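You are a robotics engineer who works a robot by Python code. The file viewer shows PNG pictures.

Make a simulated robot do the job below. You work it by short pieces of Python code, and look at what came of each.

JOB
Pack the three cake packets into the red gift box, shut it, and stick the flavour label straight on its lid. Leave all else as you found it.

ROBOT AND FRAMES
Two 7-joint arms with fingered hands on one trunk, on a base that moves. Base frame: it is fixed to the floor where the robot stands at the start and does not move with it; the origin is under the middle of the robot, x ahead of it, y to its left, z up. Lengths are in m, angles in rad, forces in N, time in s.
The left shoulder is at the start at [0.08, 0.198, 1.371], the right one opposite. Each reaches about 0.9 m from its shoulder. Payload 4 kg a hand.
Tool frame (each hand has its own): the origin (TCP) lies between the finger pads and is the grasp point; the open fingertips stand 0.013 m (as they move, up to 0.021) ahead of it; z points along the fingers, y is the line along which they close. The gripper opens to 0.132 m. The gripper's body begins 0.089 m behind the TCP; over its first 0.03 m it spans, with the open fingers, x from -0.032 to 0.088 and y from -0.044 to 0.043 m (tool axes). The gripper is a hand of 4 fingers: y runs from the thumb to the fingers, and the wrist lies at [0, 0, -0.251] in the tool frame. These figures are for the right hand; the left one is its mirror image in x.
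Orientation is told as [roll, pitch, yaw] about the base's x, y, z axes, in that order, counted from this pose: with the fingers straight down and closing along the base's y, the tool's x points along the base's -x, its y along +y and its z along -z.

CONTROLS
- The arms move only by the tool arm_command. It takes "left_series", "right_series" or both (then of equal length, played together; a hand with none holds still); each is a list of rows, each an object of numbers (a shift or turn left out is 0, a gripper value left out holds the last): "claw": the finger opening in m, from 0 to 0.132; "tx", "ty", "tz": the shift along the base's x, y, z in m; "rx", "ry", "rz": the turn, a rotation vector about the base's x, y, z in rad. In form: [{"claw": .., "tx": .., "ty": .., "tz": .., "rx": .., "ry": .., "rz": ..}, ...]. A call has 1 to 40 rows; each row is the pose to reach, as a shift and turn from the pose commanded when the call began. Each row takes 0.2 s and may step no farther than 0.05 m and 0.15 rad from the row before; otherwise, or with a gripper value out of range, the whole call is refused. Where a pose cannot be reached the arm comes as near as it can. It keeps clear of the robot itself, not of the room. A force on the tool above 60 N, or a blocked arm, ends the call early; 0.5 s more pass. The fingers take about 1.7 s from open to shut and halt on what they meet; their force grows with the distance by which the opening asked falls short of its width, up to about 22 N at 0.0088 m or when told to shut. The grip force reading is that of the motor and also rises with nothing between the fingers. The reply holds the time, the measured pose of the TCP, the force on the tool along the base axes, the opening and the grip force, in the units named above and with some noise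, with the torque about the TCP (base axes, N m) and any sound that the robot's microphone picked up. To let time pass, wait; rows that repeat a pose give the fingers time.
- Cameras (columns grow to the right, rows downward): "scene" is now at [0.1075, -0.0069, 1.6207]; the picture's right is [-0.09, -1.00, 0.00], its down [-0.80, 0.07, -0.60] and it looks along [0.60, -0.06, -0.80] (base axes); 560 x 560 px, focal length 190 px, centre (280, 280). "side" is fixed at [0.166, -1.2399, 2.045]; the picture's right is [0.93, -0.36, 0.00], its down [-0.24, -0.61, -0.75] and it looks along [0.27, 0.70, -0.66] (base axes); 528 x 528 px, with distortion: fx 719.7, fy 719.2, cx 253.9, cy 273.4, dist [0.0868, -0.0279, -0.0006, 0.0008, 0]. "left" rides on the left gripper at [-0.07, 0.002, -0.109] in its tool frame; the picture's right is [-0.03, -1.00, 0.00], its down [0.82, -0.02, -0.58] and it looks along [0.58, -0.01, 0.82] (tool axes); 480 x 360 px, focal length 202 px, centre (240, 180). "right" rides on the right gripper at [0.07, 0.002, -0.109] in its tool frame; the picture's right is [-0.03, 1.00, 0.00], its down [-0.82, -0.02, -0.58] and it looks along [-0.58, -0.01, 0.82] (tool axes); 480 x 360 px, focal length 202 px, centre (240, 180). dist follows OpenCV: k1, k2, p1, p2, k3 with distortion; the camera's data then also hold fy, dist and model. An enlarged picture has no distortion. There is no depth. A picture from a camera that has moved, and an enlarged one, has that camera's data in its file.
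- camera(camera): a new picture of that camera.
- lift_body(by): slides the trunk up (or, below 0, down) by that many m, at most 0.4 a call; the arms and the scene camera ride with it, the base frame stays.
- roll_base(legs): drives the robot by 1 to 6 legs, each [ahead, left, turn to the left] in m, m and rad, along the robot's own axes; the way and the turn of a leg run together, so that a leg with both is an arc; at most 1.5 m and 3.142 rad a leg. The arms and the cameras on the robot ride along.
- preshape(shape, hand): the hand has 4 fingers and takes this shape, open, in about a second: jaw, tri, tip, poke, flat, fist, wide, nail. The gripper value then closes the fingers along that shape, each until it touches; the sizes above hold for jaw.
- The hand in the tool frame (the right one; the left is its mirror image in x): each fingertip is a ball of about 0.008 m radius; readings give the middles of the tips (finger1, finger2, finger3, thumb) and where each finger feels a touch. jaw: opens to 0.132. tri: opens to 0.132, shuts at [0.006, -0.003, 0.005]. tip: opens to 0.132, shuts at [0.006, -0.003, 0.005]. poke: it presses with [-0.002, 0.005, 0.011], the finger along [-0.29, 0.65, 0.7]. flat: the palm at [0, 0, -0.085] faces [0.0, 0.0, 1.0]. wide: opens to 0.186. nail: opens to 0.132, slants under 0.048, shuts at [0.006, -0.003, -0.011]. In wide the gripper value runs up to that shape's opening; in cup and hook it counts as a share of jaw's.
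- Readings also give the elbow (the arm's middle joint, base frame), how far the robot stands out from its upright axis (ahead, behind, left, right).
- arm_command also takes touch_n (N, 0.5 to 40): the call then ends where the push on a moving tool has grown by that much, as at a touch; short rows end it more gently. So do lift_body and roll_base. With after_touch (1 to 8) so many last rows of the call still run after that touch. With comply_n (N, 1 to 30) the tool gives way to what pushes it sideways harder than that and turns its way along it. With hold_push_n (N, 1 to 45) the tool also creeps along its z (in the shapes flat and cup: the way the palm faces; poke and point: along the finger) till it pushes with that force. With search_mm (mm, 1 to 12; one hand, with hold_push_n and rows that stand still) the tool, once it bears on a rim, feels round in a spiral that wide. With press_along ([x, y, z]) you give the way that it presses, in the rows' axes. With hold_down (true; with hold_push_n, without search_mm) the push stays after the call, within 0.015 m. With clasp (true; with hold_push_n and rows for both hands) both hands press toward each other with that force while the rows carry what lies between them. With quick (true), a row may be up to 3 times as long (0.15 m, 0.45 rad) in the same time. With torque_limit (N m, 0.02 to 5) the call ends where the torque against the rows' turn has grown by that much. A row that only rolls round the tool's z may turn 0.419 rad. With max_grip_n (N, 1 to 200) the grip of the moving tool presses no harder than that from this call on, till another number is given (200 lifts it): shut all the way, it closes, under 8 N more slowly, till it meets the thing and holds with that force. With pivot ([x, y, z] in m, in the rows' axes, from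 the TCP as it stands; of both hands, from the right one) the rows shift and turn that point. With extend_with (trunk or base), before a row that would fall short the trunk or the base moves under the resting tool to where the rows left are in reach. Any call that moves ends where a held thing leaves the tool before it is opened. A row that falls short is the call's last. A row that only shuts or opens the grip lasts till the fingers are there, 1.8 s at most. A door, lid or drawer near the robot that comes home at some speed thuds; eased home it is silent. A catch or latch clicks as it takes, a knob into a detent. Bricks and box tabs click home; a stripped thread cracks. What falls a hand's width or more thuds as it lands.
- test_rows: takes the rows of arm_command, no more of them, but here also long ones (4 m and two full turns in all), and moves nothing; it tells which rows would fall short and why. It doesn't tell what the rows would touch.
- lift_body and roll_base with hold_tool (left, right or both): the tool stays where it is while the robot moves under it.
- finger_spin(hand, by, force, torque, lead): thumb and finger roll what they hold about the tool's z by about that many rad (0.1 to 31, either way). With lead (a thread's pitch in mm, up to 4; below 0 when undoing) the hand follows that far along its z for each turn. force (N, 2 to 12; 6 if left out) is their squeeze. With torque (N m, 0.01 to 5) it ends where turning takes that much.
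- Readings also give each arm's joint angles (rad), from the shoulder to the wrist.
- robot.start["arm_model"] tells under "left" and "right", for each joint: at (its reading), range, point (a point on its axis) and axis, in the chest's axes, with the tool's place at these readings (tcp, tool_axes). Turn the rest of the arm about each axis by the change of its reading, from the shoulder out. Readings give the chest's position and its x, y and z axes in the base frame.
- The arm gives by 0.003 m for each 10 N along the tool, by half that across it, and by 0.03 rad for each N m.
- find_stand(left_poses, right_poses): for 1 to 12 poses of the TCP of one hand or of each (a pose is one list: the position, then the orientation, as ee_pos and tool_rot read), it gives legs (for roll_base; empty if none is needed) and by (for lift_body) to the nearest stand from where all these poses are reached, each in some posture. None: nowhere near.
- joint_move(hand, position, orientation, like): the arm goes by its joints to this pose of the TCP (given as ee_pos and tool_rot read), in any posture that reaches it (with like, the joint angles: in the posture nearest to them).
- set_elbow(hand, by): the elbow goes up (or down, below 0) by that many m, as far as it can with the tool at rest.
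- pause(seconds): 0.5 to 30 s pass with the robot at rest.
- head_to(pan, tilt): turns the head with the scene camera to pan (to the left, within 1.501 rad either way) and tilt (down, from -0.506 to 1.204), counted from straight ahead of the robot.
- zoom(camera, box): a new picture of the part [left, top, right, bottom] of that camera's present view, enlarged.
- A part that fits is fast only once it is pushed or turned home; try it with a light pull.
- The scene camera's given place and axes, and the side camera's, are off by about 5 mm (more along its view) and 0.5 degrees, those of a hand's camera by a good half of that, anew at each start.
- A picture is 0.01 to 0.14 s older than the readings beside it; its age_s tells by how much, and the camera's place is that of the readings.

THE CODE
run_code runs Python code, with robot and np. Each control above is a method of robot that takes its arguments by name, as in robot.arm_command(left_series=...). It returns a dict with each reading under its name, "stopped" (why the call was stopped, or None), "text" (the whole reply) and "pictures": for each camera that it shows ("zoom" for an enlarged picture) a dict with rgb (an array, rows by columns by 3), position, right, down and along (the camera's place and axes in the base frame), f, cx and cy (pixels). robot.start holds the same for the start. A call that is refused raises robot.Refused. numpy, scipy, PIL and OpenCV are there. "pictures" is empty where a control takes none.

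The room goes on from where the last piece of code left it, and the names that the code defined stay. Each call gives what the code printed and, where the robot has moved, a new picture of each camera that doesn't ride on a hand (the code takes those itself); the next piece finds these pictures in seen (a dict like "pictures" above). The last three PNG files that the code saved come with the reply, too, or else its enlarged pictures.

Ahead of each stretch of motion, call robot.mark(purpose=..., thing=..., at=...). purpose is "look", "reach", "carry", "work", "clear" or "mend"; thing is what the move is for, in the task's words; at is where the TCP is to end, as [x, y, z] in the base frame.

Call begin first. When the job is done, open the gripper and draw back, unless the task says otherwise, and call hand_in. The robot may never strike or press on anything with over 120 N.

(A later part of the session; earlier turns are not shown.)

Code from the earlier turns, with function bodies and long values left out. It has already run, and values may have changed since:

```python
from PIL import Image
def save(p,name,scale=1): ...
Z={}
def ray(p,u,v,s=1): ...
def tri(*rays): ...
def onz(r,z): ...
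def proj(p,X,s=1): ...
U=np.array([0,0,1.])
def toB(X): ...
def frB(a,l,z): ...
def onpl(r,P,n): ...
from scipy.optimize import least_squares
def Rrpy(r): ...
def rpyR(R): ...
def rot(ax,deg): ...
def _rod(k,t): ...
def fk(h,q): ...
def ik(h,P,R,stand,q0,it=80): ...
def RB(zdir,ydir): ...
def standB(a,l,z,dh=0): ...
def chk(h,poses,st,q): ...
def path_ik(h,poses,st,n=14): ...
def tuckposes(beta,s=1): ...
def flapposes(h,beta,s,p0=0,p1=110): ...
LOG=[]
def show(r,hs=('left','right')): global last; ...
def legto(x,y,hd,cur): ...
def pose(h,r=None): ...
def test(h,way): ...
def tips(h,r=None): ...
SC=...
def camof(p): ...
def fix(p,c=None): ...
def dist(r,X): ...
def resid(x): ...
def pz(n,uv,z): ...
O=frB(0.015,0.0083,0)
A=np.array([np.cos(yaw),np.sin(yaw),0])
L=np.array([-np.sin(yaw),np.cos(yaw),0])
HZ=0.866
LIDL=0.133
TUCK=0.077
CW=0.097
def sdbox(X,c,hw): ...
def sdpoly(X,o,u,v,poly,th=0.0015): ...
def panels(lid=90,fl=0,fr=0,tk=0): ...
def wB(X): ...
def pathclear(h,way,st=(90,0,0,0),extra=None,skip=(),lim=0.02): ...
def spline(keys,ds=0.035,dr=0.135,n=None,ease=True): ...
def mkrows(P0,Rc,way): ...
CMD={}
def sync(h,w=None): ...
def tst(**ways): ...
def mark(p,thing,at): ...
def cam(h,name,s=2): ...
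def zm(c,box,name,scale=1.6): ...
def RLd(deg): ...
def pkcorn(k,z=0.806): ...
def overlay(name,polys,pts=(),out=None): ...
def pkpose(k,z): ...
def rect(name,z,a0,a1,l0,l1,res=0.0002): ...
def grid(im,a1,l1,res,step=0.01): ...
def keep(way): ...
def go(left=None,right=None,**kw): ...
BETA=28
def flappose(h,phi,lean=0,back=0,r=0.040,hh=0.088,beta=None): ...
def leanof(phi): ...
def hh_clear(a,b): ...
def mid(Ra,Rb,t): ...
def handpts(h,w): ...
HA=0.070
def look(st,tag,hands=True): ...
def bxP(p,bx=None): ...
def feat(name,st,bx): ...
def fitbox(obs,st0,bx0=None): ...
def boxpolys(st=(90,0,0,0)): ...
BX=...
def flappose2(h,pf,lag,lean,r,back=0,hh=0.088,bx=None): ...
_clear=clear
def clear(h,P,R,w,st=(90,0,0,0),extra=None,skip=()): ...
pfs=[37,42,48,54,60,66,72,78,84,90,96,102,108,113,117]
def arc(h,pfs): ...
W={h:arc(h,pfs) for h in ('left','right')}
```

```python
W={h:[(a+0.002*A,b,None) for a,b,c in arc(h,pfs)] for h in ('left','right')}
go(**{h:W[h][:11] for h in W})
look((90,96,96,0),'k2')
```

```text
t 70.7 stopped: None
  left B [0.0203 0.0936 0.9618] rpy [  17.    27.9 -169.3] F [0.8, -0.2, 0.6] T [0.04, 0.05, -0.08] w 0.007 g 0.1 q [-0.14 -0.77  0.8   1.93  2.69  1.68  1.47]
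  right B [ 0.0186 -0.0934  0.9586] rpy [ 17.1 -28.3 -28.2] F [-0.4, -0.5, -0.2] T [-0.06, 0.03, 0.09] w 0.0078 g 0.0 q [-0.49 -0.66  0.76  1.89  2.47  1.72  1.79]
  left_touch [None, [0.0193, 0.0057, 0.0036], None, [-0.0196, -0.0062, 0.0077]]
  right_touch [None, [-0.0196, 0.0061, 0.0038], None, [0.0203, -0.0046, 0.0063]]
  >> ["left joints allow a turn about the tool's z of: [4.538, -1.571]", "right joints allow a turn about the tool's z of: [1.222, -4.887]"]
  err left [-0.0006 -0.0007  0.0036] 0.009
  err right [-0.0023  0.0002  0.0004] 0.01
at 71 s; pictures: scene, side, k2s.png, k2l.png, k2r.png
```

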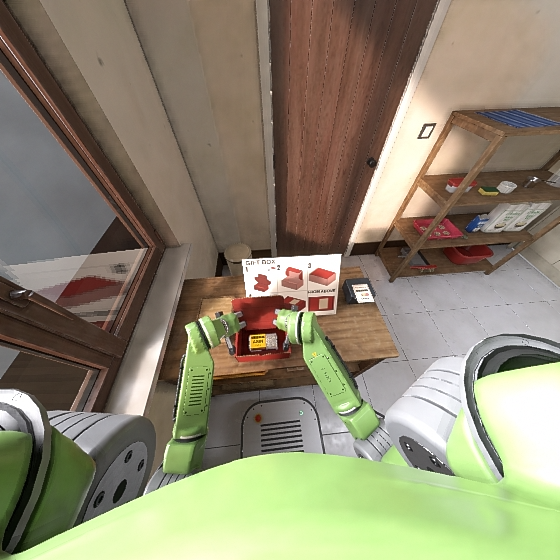

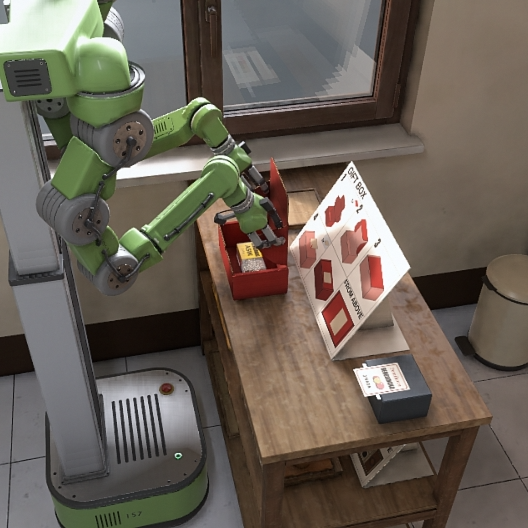

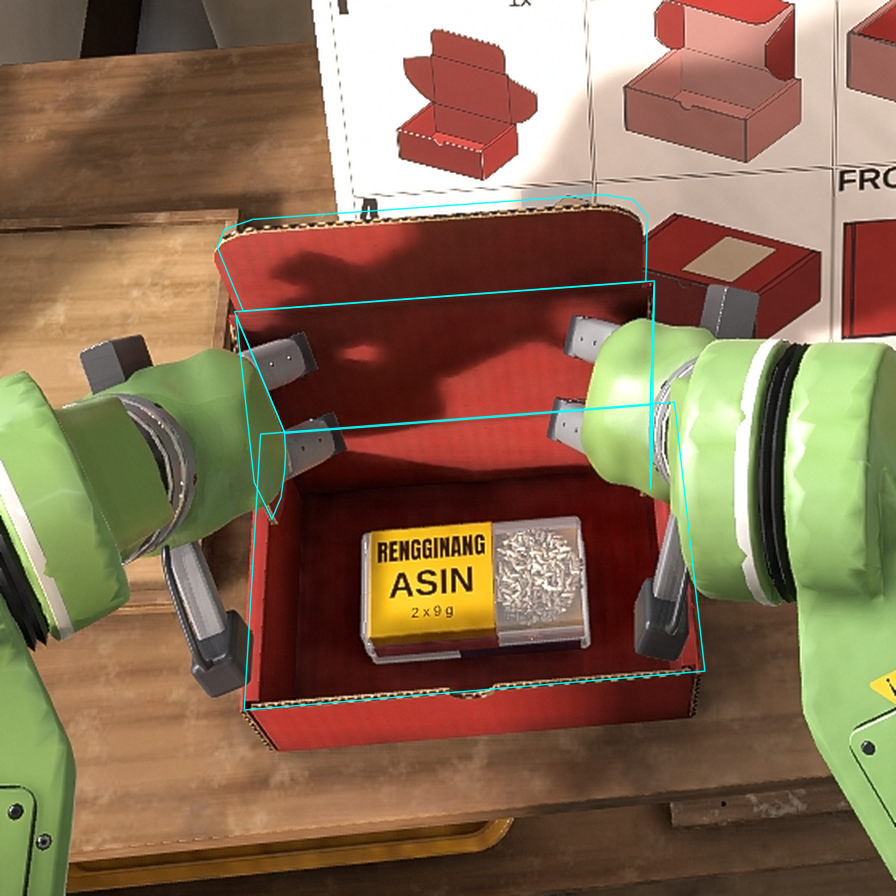

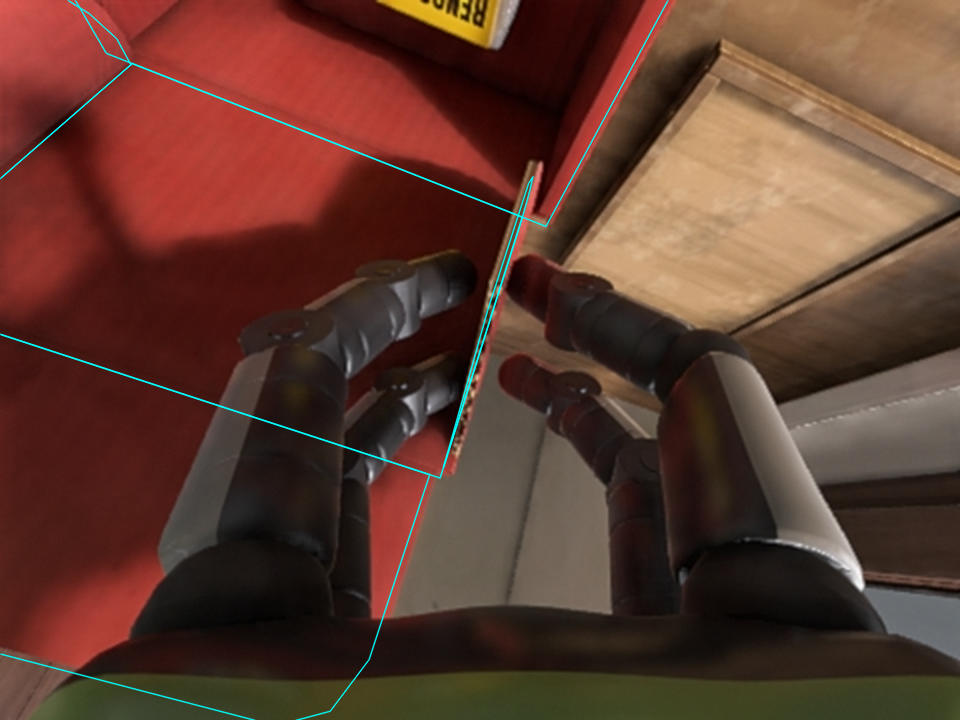

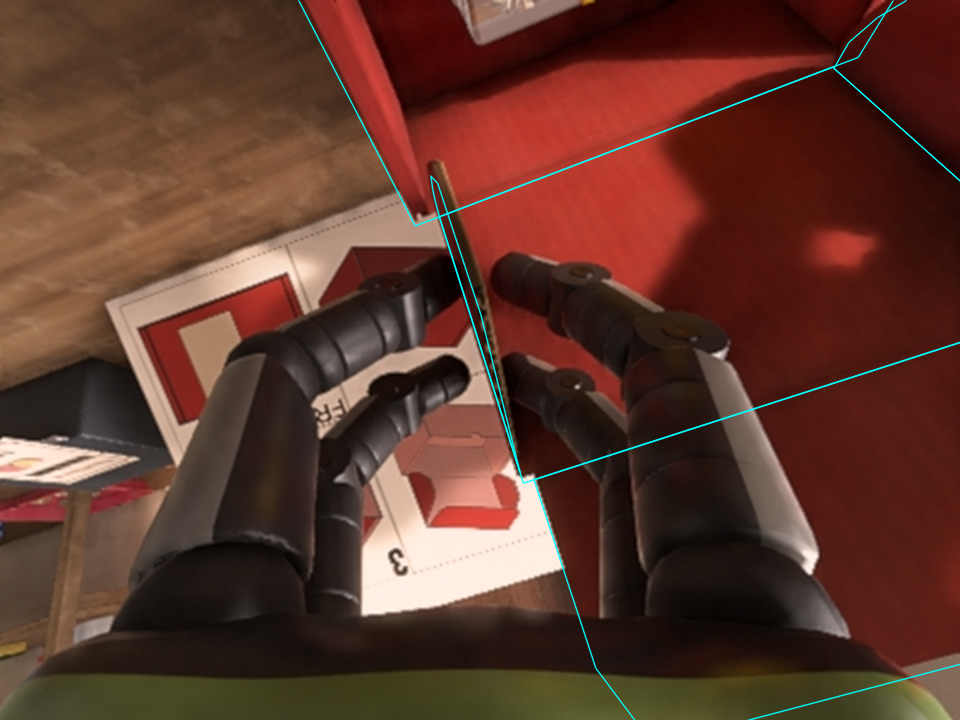

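```python
def fp(h,p,lag,lean,r,c=None,back=0): a,b=flappose2(h,p,lag,lean,r,back);return (a+0.002*A,b,c)
W={h:[fp(h,102,14,19.5,0.0353),fp(h,108,14,22,0.0356),fp(h,113,14,24,0.0358),fp(h,117,14,26,0.036),fp(h,120,14,27,0.036)] for h in ('left','right')}
print(hh_clear(W['left'][-1][:2]+(0.007,),W['right'][-1][:2]+(0.007,)));tst(**W)
go(**W)
look((88,120,120,0),'k3')
if not last['stopped']:
    W={h:[fp(h,117,11,25,0.036),fp(h,112,9,22,0.036,0.014),fp(h,107,7,19,0.037,0.022),fp(h,102,5,16,0.038,0.03),fp(h,98,3,14,0.039,0.036),fp(h,96,1,12,0.04,0.036)] for h in ('left','right')}
    go(**W)
    look((90,96,96,0),'k4')
```

```text
0.035172966104459566
every row is in reach
t 72.2 stopped: None
  left B [0.0222 0.0796 0.9603] rpy [  26.7   27.9 -145. ] F [1.1, 1.1, -0.3] T [0.06, 0.03, -0.04] w 0.0065 g 0.1 q [-0.34 -0.76  0.7   1.99  2.52  1.54  2.08]
  right B [ 0.0227 -0.0788  0.9582] rpy [ 26.6 -28.4 -52.5] F [0.0, -1.4, -1.0] T [-0.1, 0.06, 0.13] w 0.0069 g 0.0 q [-0.66 -0.61  0.68  1.89  2.26  1.68  2.33]
  left_touch [None, [0.0202, 0.0069, 0.0036], None, [-0.0196, -0.0063, 0.0082]]
  right_touch [None, [-0.0203, 0.0117, 0.0078], None, [0.0197, -0.0064, 0.0062]]
  >> ["left joints allow a turn about the tool's z of: [5.236, -0.873]", "right joints allow a turn about the tool's z of: [0.698, -5.585]"]
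  err left [-0.0018  0.0001  0.0024] 0.005
  err right [-0.0013 -0.      0.0003] 0.009
t 74.1 stopped: None
  left B [0.0145 0.0928 0.9591] rpy [ 12.   27.9 177.9] F [1.0, 0.0, -0.6] T [-0.03, -0.04, -0.03] w 0.0365 g 0.1 q [-0.12 -0.77  0.83  1.91  2.7   1.75  1.22]
  right B [ 0.0149 -0.094   0.9596] rpy [ 11.7 -28.1 -15.5] F [0.6, -0.2, 0.7] T [0.0, -0.02, 0.01] w 0.0366 g 0.1 q [-0.46 -0.66  0.79  1.87  2.5   1.78  1.53]
  >> ["left joints allow a turn about the tool's z of: [4.189, -1.745]", "right joints allow a turn about the tool's z of: [1.396, -4.712]"]
  err left [-0.0016 -0.0011  0.0008] 0.006
  err right [-0.0012 -0.0008  0.0013] 0.005
at 74 s; pictures: scene, side, k4s.png, k4l.png, k4r.png
```

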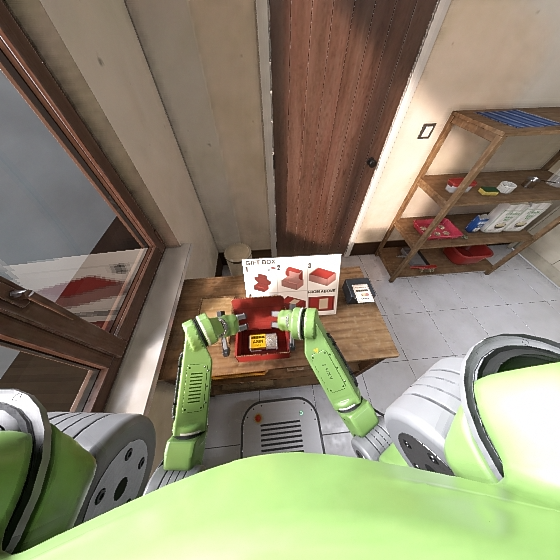

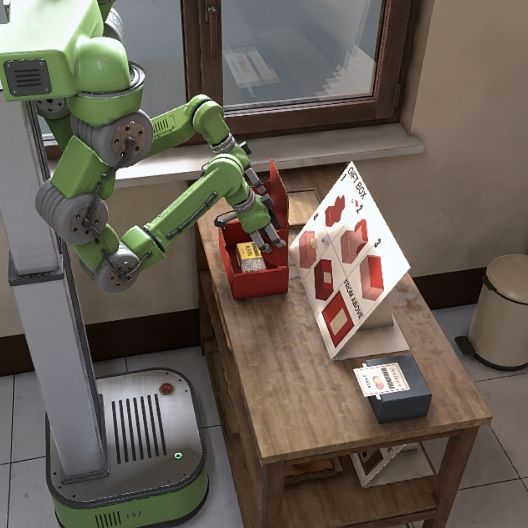

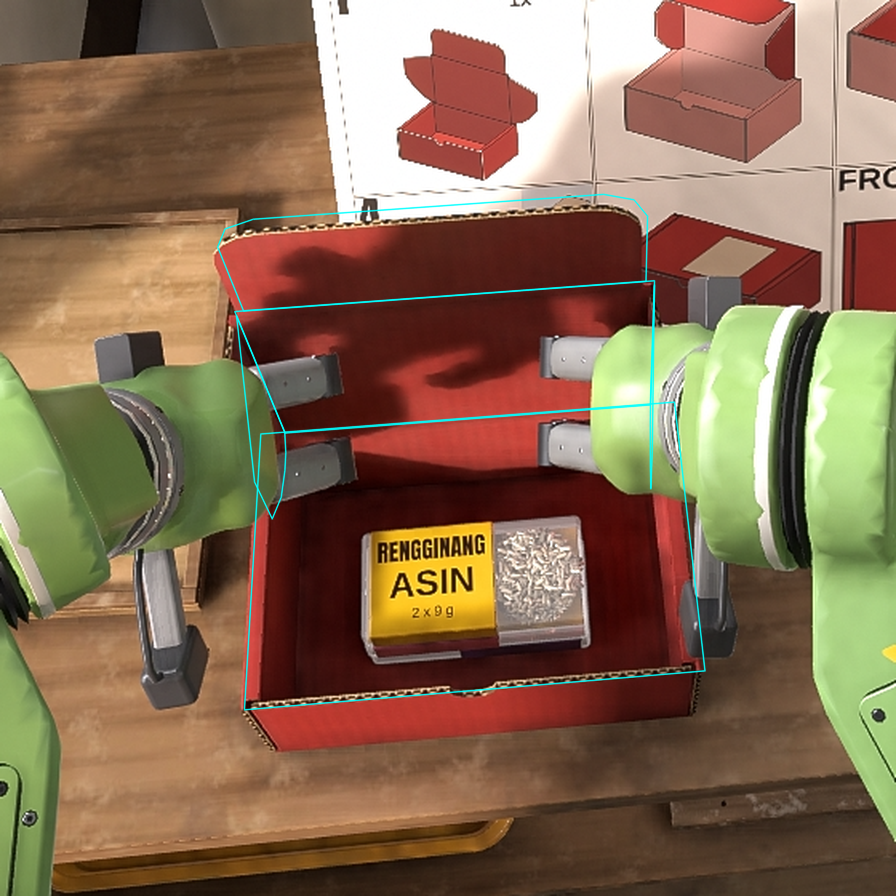

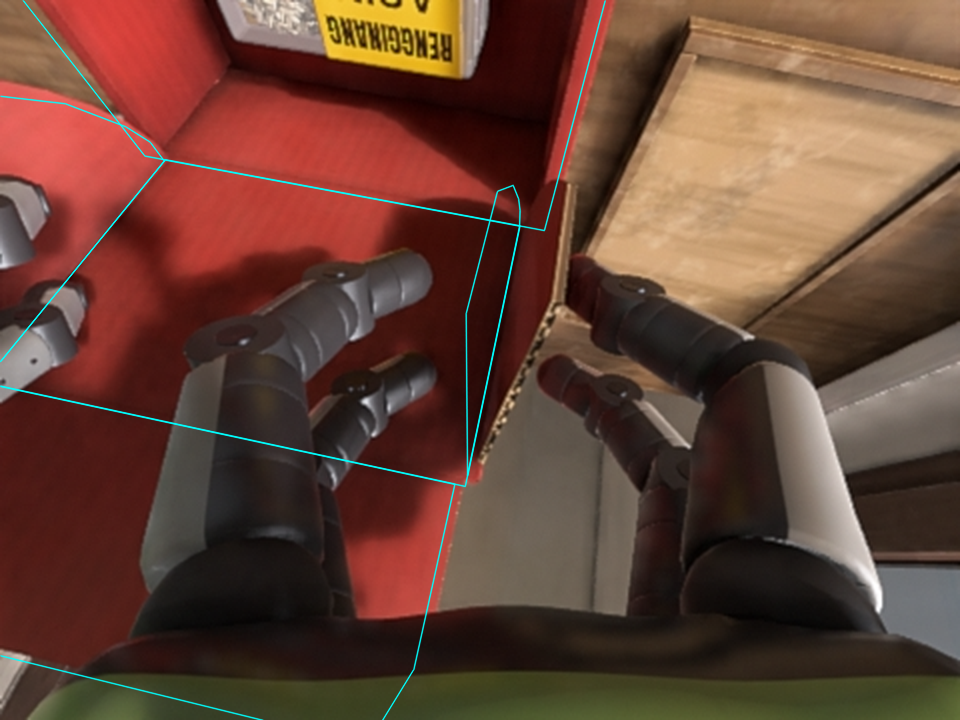

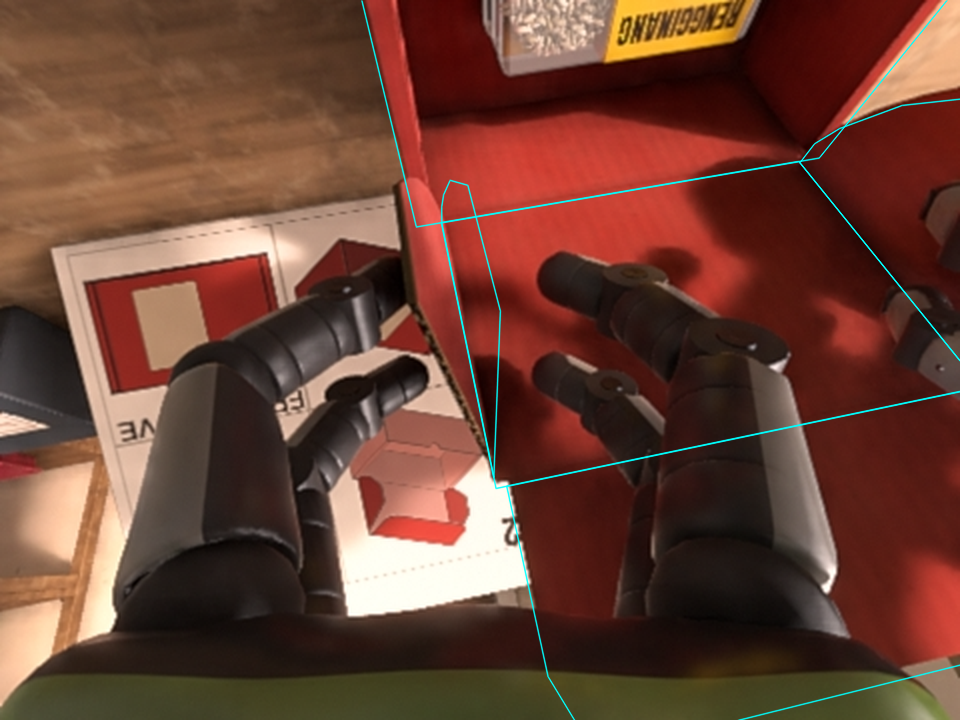

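```python
print(LOG[-1]['text'])
BX,ST=fitbox([('k4s','FL',(244,707)),('k4s','FR',(699,669)),('k4s','FLb',(274,750)),('k4s','FRb',(694,714)),('k4s','lidL',(231,316)),('k4s','lidR',(650,286)),
 ('k4l','Lt',(557,305)),('k4l','Ll',(571,184)),('k4l','Lr',(481,462)),('k4r','Rt',(413,307)),('k4r','Rl',(397,185)),('k4r','Rr',(487,458)),('k4l','lidL',(478,481)),('k4r','lidR',(495,480))],(90,80,80,0))
for h in ('left','right'):
    g=1 if h=='left' else -1
    for t in tips(h):
        d=toB(t)-toB(bxP((HA,g*CW,HZ)));r_=np.hypot(d[0],d[1]);print(h,np.round(d,4),'ang',round(np.degrees(np.arctan2(-d[0],g*d[1])),1),'+off',round(np.degrees(np.arcsin(min(1,0.0095/r_))),1))
zm('left',[230,80,350,170],'hz',2);zm('right',[140,80,260,170],'hz2',2);overlay('k4l',boxpolys(ST),out='k4l2');Image.open('k3l.png').save('k3l2.png')
```

```text
t: 74.1
left_ee_pos: [0.7355, 0.1976, 0.9591]
left_tool_rot: [0.209, 0.487, 3.105]
left_ft_force: [1.0, 0.0, -0.6]
left_wrist_torque: [-0.03, -0.04, -0.03]
left_width: 0.0365
left_grasp_force: 0.1
left_shape: jaw
left_fingertips: [[-0.0176, 0.0257, 0.0049], [0.0182, 0.0264, 0.0054], [0.0178, -0.0254, 0.0047], [-0.0181, -0.026, 0.0052]]
left_joint angles: [-0.115, -0.766, 0.833, 1.908, 2.702, 1.754, 1.216]
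left_elbow: [0.3351, 0.332, 1.0928]
right_ee_pos: [0.7075, 0.0129, 0.9596]
right_tool_rot: [0.205, -0.49, -0.27]
right_ft_force: [0.6, -0.2, 0.7]
right_wrist_torque: [0.0, -0.02, 0.01]
right_width: 0.0366
right_grasp_force: 0.1
right_shape: jaw
right_fingertips: [[0.0181, 0.026, 0.0046], [-0.0186, 0.0261, 0.0048], [-0.0181, -0.026, 0.0055], [0.0183, -0.0265, 0.0044]]
right_joint angles: [-0.456, -0.663, 0.789, 1.873, 2.503, 1.78, 1.534]
right_elbow: [0.3027, -0.0931, 1.0836]
left joints allow a turn about the tool's z of: [4.189, -1.745]
right joints allow a turn about the tool's z of: [1.396, -4.712]
trunk travel left (down, up): [-0.789, 0.051]
robot x, y, heading: [0.3007, 0.1257, -0.143]
stands out: [0.456, 0.275, 0.275, 0.319]
chest position: [0.2976, 0.1269, 1.3762]
chest axes: [[0.9899, -0.1419, -0.0006], [0.1419, 0.9899, -0.0001], [0.0006, 0.0, 1.0]]
head pan, tilt: [-0.094, 0.925]
box [-12.    1.9  -0.3] lid,fl,fr,tk [86.8 80.2 78.4  0. ] res [1.4 1.6 0.9 0.3 3.3 2.4 0.9 1.9 4.9 0.4 0.3 6.5 3.  2.3]
left [-0.0566 -0.0336  0.0853] ang 120.7 +off 8.3
left [-0.025  -0.0307  0.1018] ang 140.9 +off 13.9
left [-0.0265  0.0203  0.0927] ang 52.6 +off 16.5
left [-0.0578  0.0171  0.0754] ang 73.5 +off 9.1
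right [-0.0557  0.0295  0.0858] ang 118.0 +off 8.7
right [-0.0234  0.0259  0.1029] ang 137.9 +off 15.8
right [-0.0245 -0.0252  0.0927] ang 44.2 +off 15.7
right [-0.057  -0.0221  0.0764] ang 68.8 +off 8.9
at 74 s; pictures: hz2.png, k4l2.png, k3l2.png
```

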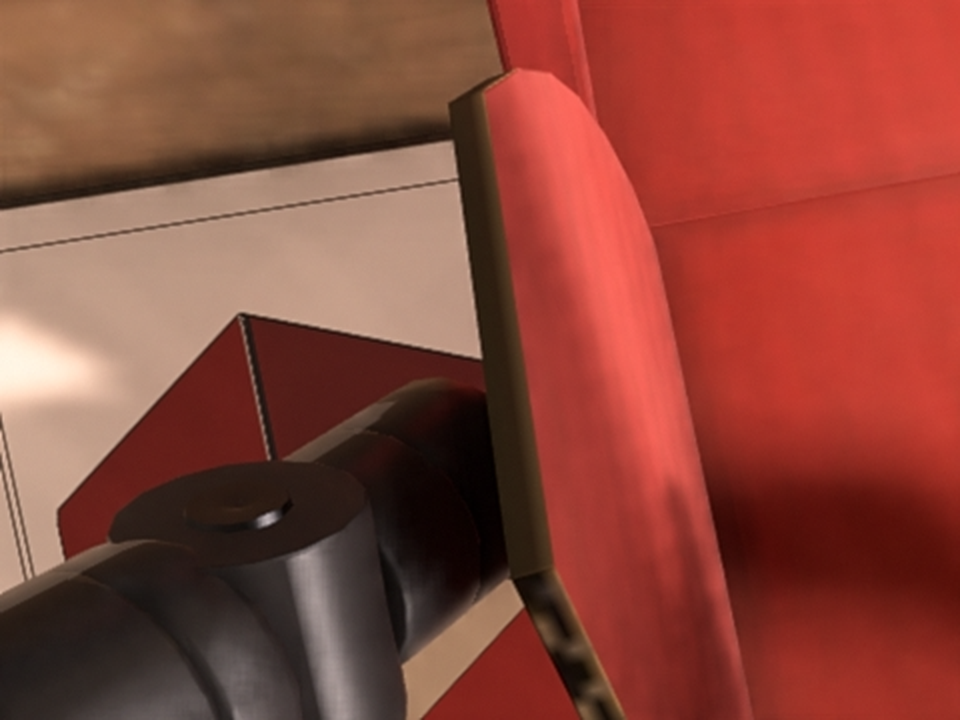

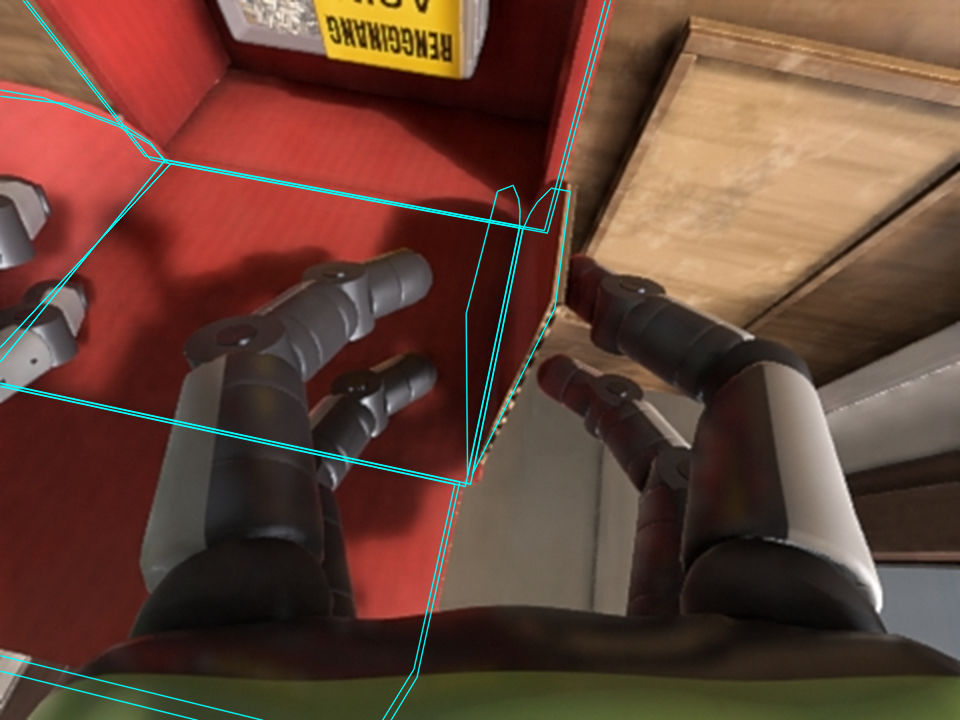

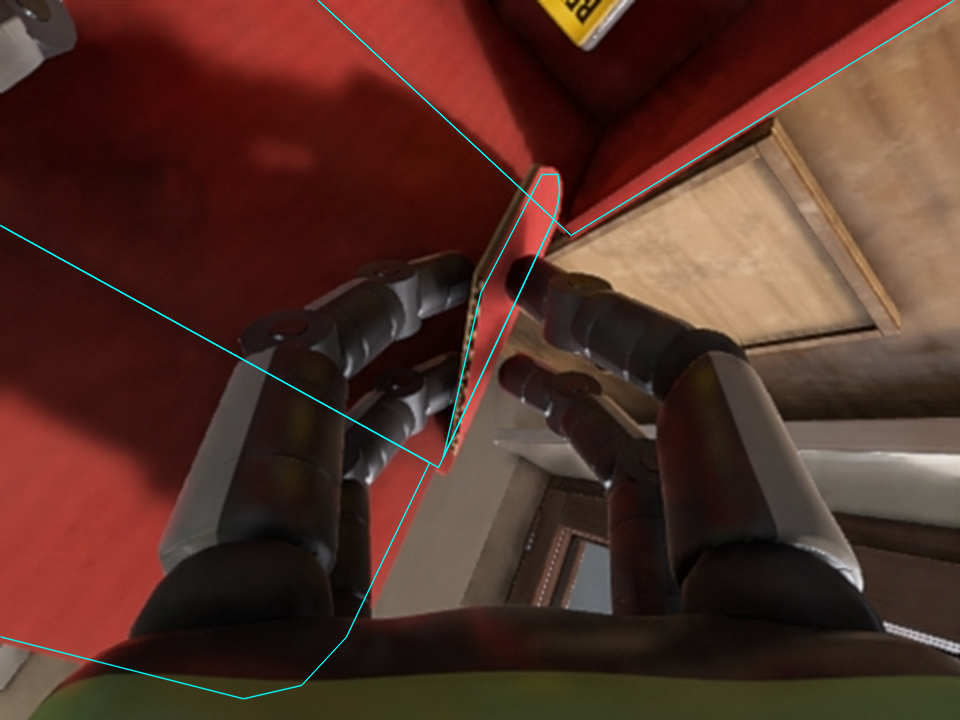

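```python
mark('clear','side flaps of the gift box',CMD['left'][0]-0.011*CMD['left'][1][:,1])
W={h:[(CMD[h][0]-d*CMD[h][1][:,1],CMD[h][1],c) for d,c in ((0.005,0.047),(0.011,0.058),(0.011,0.058))] for h in ('left','right')}
go(**W)
cam('left','k5l');cam('right','k5r')
for n in ('k5l','k5r'): overlay(n,boxpolys((87,70,70,0))[1:3])
```

```text
t 75.7 stopped: None
  left B [0.0142 0.1025 0.958 ] rpy [ 12.   27.9 178. ] F [0.1, 0.2, 0.8] T [0.01, -0.04, 0.0] w 0.0573 g 0.0 q [-0.07 -0.77  0.83  1.91  2.73  1.75  1.18]
  right B [ 0.0149 -0.1037  0.957 ] rpy [ 11.7 -28.1 -15.6] F [0.0, -0.3, 0.2] T [-0.02, 0.02, -0.01] w 0.0569 g 0.2 q [-0.42 -0.68  0.78  1.89  2.53  1.76  1.51]
  >> ["left joints allow a turn about the tool's z of: [4.189, -1.745]", "right joints allow a turn about the tool's z of: [1.571, -4.538]"]
  err left [-0.0016 -0.0022  0.0017] 0.005
  err right [-0.0009  0.0003  0.0007] 0.004
at 76 s; pictures: scene, side, k5l.png, k5r.png
```

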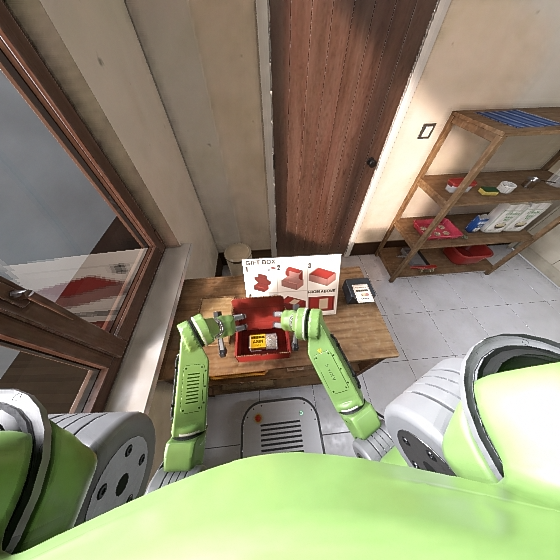

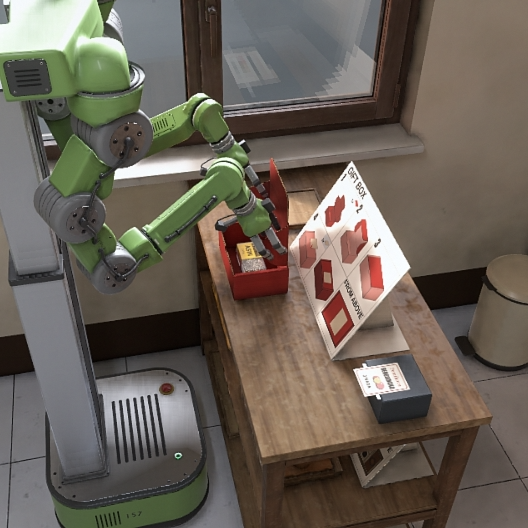

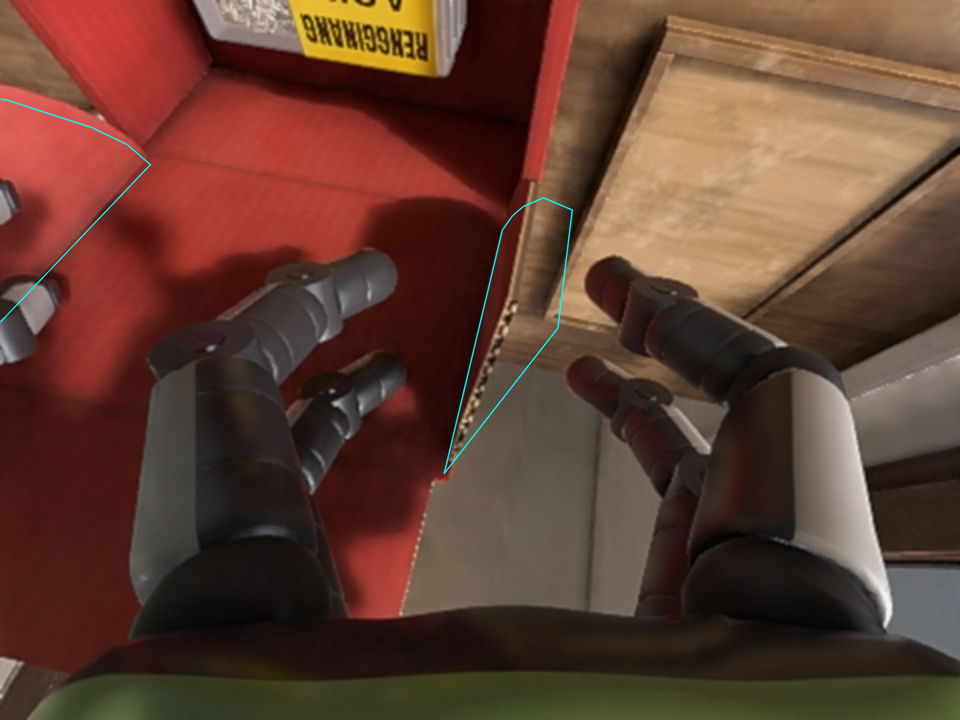

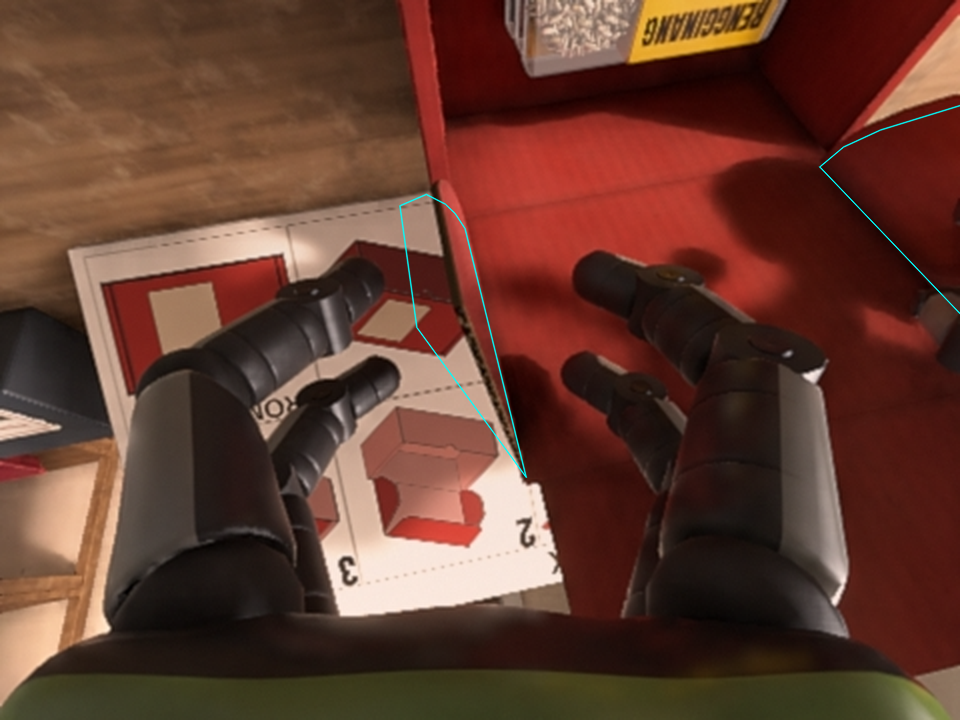

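```python
ST=(87,79,79,0)
def lidfr(lid):
    th=np.radians(lid);Rb=rot(U,BX[2]);return bxP((HA,0,HZ)),Rb@(-np.cos(th)*A+np.sin(th)*U),Rb@(-np.sin(th)*A-np.cos(th)*U)
def Rpitch(p): return rot(U,BX[2])@rot(L,-p)@RB((0,0,-1),(-1,0,0))
def tuckpose(lid,psi,pitch,r=0.058,back=0,l=0):
    H,e,n=lidfr(lid);ps=np.radians(psi);C=H+LIDL*e+r*(np.cos(ps)*e+np.sin(ps)*n)+l*L;R=Rpitch(pitch)
    return C-(0.005+back)*R[:,2],R
def cradle(lid,psi,r=0.045,d=0.03,gap=0,l=0):
    H,e,n=lidfr(lid);ps=np.radians(psi);t=np.cos(ps)*e+np.sin(ps)*n;o=np.sin(ps)*e-np.cos(ps)*n
    B1=H+LIDL*e+r*t+(0.0095+gap)*o;B2=H+(LIDL-d)*e-(0.0095+gap)*n
    y=B1-B2;w=np.linalg.norm(y)-0.016;pitch=np.degrees(np.arctan2(-y[2],-(y@A)));R=Rpitch(pitch)
    return (B1+B2)/2+l*L-0.005*R[:,2],R,w
def pitchof(R): return np.degrees(np.arctan2(R[:,2]@A,-R[2,2]))
PS=[0,15,30,60,90,117];PI=[15,33,45,65,84,100]
wr=[(CMD['right'][0]-0.05*CMD['right'][1][:,2],CMD['right'][1],0.05),(frB(-0.02,-0.07,1.08),mid(CMD['right'][1],Rpitch(15),0.5),0.04),(*tuckpose(87,0,15,back=0.045),0.04)]+[(*tuckpose(88,a,b),0.003) for a,b in zip(PS,PI)]
wr+=[(*tuckpose(87,75,70,back=0.045),0.04)]+[cradle(87,75,gap=0.01),cradle(80,100),cradle(60,114),cradle(28,114)]
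print([(round(pitchof(x[1])),round(x[2],3)) for x in wr[-4:]])
wl=[(CMD['left'][0]-0.05*CMD['left'][1][:,2],CMD['left'][1],0.05)]+[(frB(-0.03,0.25,1.0),RLd(0)@rot([0,1,0],-15),0.0)]*(len(wr)-1)
tst(left=wl,right=wr)
for a,b in zip(PS,PI): print(a,{k:round(v,4) for k,v in clear('right',*tuckpose(88,a,b),0.003,(88,79,79,a)).items() if v<0.03})
for lid,psi in ((87,75),(80,100),(60,114),(28,114)): print(lid,{k:round(v,4) for k,v in clear('right',*cradle(lid,psi),(lid,87,87,psi)).items() if v<0.03})
```

```text
[(-43, np.float64(0.068)), (-20, np.float64(0.048)), (9, np.float64(0.042)), (41, np.float64(0.042))]
left hand would fall short: row 2, 3, 4, 5, 6, 7, 8, 9, 10, 11, 12, 13, 14 (row 2: the arm would meet the robot's body; short by 0.056 m and 0.314 rad; the last pose is in reach with the trunk moved by 0.05 m; with extend_with the robot looks for a place from which the rows are in reach)
right hand would fall short: row 11 (row 11: joint 4, 6 at its end (1 is at the shoulder); short by 0.006 m and 0.157 rad; another posture of the arm reaches the last pose; with extend_with the robot looks for a place from which the rows are in reach)
0 {'tuck': -0.0003}
15 {'tuck': -0.0005}
30 {'tuck': -0.0003}
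60 {'tuck': -0.0001}
90 {'tuck': -0.0001}
117 {'tuck': -0.0006}
87 {'lid': -0.0001, 'tuck': -0.0}
80 {'lid': -0.0001, 'tuck': -0.0}
60 {'lid': -0.0001, 'tuck': -0.0001}
28 {'front': 0.011, 'lid': -0.0, 'tuck': -0.0001}
at 76 s; pictures: scene, side
```

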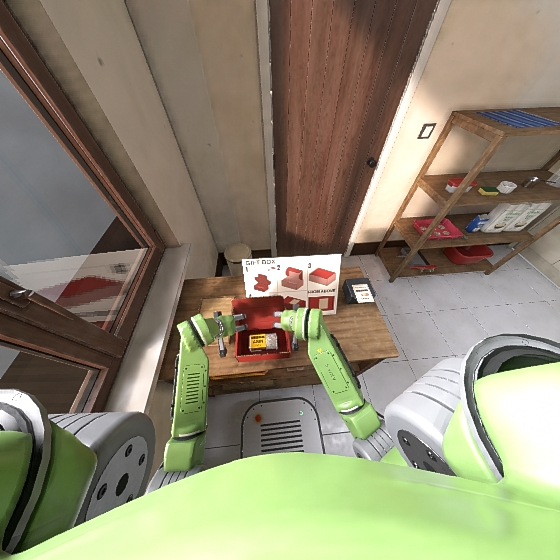

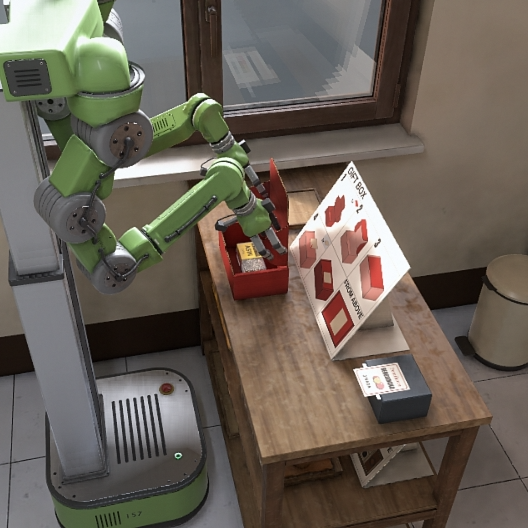

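```python
sync('left',0.058);sync('right',0.058)
Pr,Rr,_=CMD['right'];Pl,Rl_,_=CMD['left']
Pt,Rt=tuckpose(87,0,15,back=0.04)
kr=[CMD['right'],(Pr-0.045*Rr[:,2],Rr,0.058),(frB(-0.025,-0.085,1.06),mid(Rr,Rt,0.45),0.045),(frB(0.015,-0.025,1.103),mid(Rr,Rt,0.85),0.04),(Pt,Rt,0.04)]
wr=spline(kr)
RLw=rot(L,-15)@rot(A,-12)@RLd(0)
kl=[CMD['left'],(Pl-0.045*Rl_[:,2],Rl_,0.058),(frB(0.0,0.18,1.012),mid(Rl_,RLw,0.6),0.03),(frB(0.02,0.235,0.985),RLw,0.0)]
wl=spline(kl,n=len(wr))
print(toB(Pt),np.round(toB(O+RLw[:,2]),2))
pathclear('left',wl,ST);pathclear('right',wr,ST);print(min(hh_clear(a,b) for a,b in zip(wl,wr)));tst(left=wl,right=wr)
```

```text
[0.0363 0.0017 1.1002] [ 0.25 -0.21 -0.94]
left 15 rows; near: {'lid': (0.0149, 0), 'flapL': (0.0151, 1)}
right 15 rows; near: {'flapR': (0.0186, 0), 'tuck': (0.0188, 12)}
0.09667871575270516
every row is in reach
at 76 s; pictures: scene, side
```

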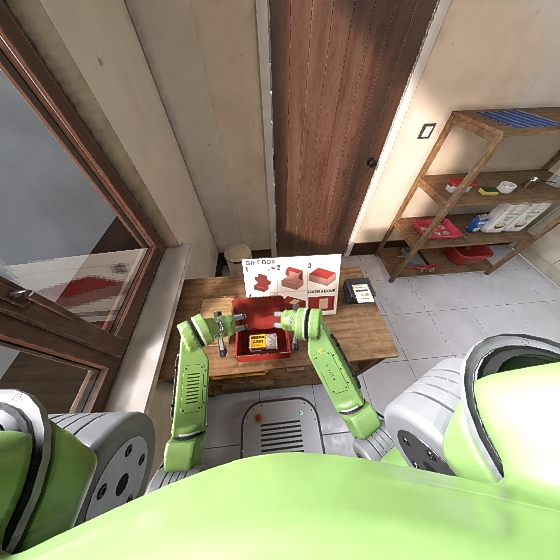

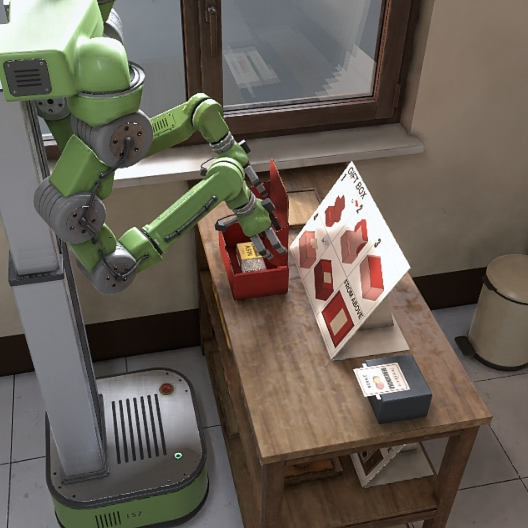

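```python
wl=[(a,b,max(c,0.004)) for a,b,c in wl]
mark('reach','tuck flap of the gift box',tuckpose(87,0,15)[0])
go(left=wl,right=wr)
zm('scene',[205,270,315,380],'k6s');overlay('k6s',boxpolys(ST),tips('right'));cam('right','k6r');overlay('k6r',boxpolys(ST),tips('right'))
zm('side',[200,140,330,310],'k6d',1.7);overlay('k6d',boxpolys(ST))
```

```text
t 79.9 stopped: None
  left B [0.02   0.2366 0.9869] rpy [ 11.9  15.2 171.4] F [-0.3, -0.2, 0.0] T [0.0, -0.03, -0.02] w 0.0057 g 7.0 q [ 0.43 -0.48  1.    1.62  2.42  2.57  0.22]
  right B [0.0363 0.003  1.1001] rpy [-14.8   0.1  81.1] F [0.7, -0.1, -0.2] T [0.01, -0.03, -0.01] w 0.0414 g 0.0 q [-0.68 -0.34  1.61  0.92  1.87  2.64 -0.5 ]
  >> ["left joints allow a turn about the tool's z of: [3.316, -2.967]", "right joints allow a turn about the tool's z of: [3.665, -2.618]"]
  err left [0.     0.0016 0.0019] 0.006
  err right [ 0.      0.0013 -0.0001] 0.005
at 80 s; pictures: scene, side, k6s.png, k6r.png, k6d.png
```

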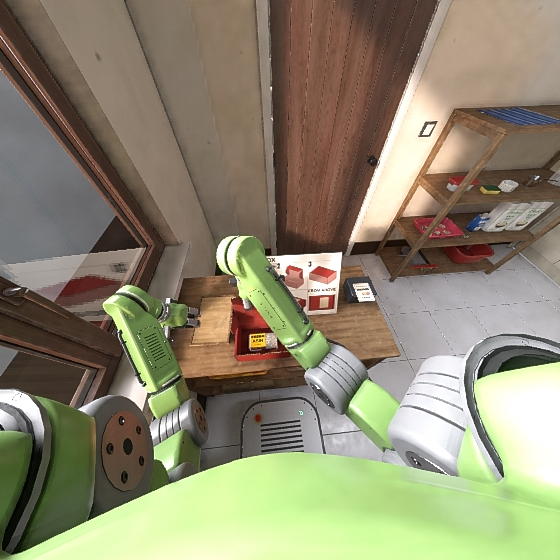

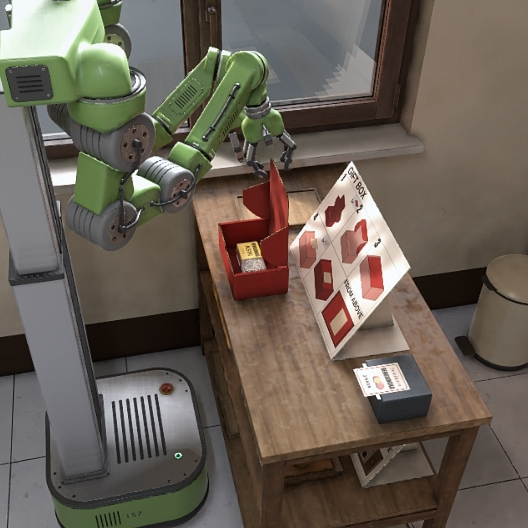

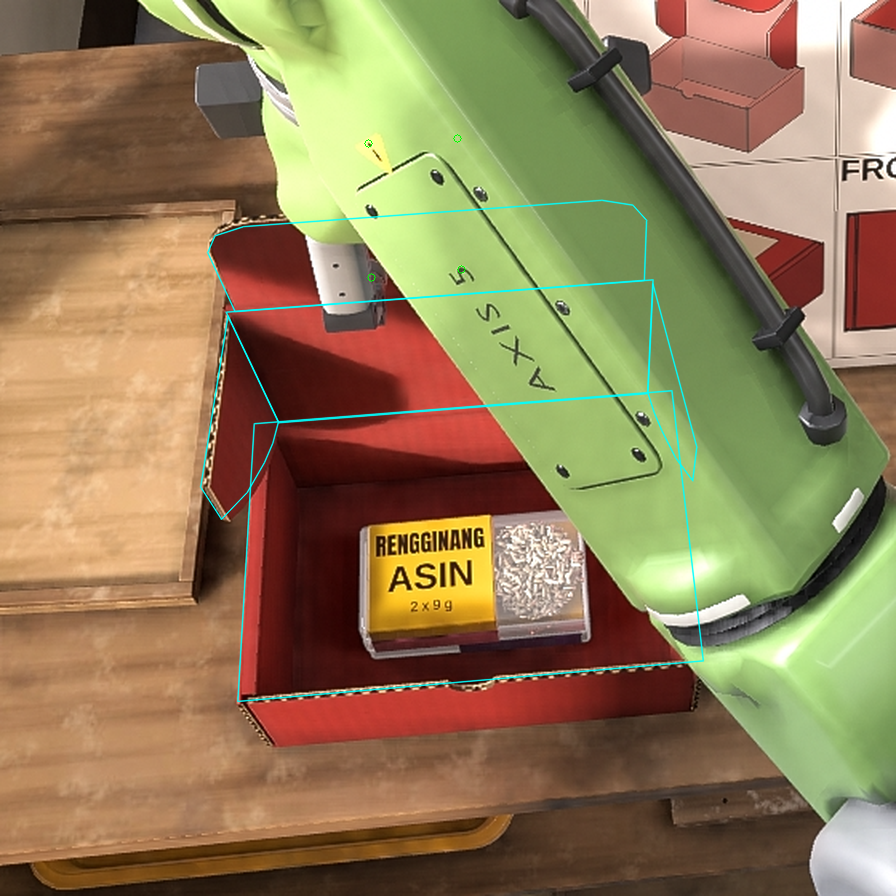

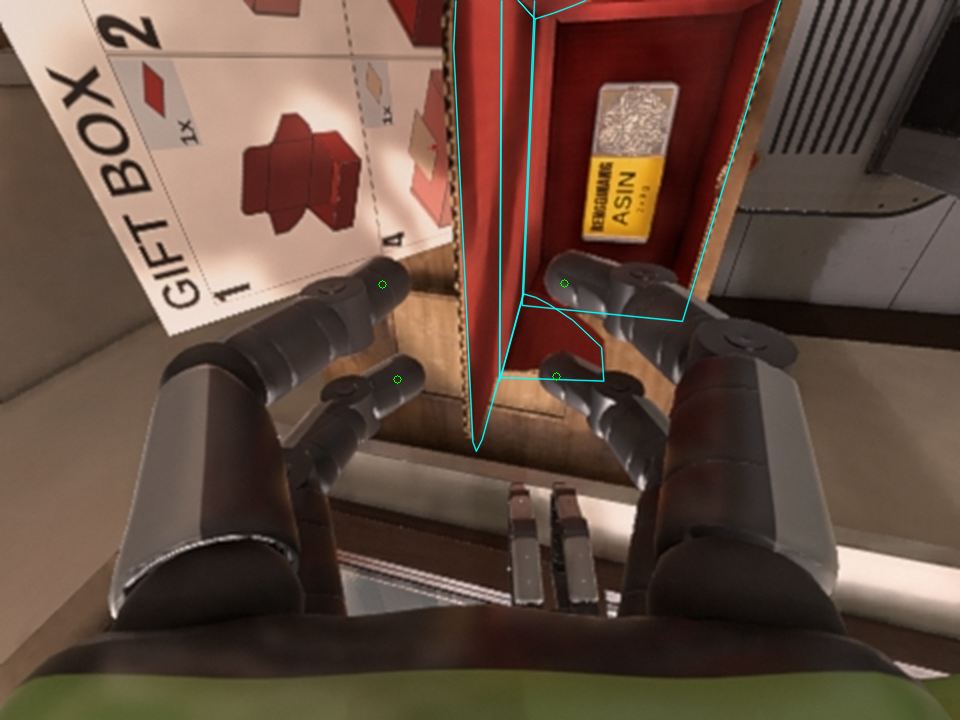

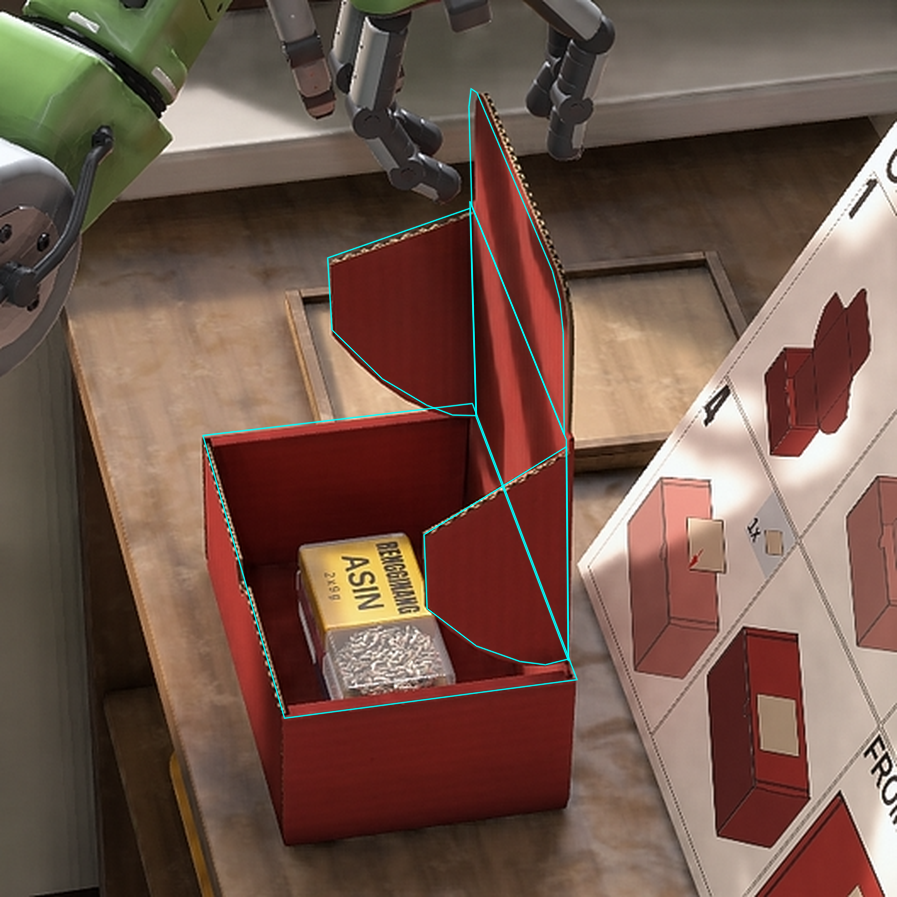

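```python
HA=0.0715
go(right=[(*tuckpose(87.3,0,15,back=b),c) for b,c in ((0.03,0.036),(0.016,0.028),(0.005,0.02),(0,0.012))]+[(*tuckpose(87.3,0,15),0.0)]*2,max_grip_n=14)
print(last['right_fingertips'])
mark('work','tuck flap of the gift box',tuckpose(88,117,100)[0])
go(right=[(*tuckpose(87.5,a,float(np.interp(a,PS,PI))),None) for a in (2,6,11,17,24,31,38,45,50)])
def look2(st,tag):
    cam('right',tag+'r');overlay(tag+'r',boxpolys(st));zm('side',[190,140,320,310],tag+'d',1.7);overlay(tag+'d',boxpolys(st))
look2((87.5,79,79,50),'k7')
```

```text
t 82.8 stopped: None
  right B [0.0487 0.0025 1.0606] rpy [-14.7   0.1  81. ] F [0.4, 0.6, 0.7] T [0.02, 0.05, 0.01] w 0.0 g 14.1 q [-0.65 -0.3   1.43  1.01  1.97  2.52 -0.41]
  right_touch [[0.0179, 0.0012, 0.0061], [-0.0182, 0.0006, 0.0058], [-0.0174, -0.0023, 0.0034], [0.0187, -0.0024, 0.0042]]
  >> ["right joints allow a turn about the tool's z of: [3.665, -2.618]"]
  err right [-0.0005  0.0008 -0.001 ] 0.006
[[0.0184, 0.0053, 0.0047], [-0.018, 0.0064, 0.0053], [-0.0181, -0.0068, 0.0052], [0.0182, -0.0072, 0.0044]]
t 85.1 stopped: None
  right B [-0.001   0.0023  1.0417] rpy [-58.7  -0.2  81. ] F [-2.5, 0.2, 8.0] T [0.01, 0.07, -0.03] w 0.0004 g 13.7 q [-1.12 -0.67  0.94  1.72  1.71  1.74  0.46]
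  right_touch [[0.0179, 0.001, 0.007], [-0.0176, 0.0003, 0.0062], [-0.0179, -0.0042, 0.004], [0.0178, -0.0031, 0.0026]]
  >> ["right joints allow a turn about the tool's z of: [2.618, -3.665]"]
  err right [-0.0044  0.0004  0.0049] 0.007
at 85 s; pictures: scene, side, k7r.png, k7d.png
```

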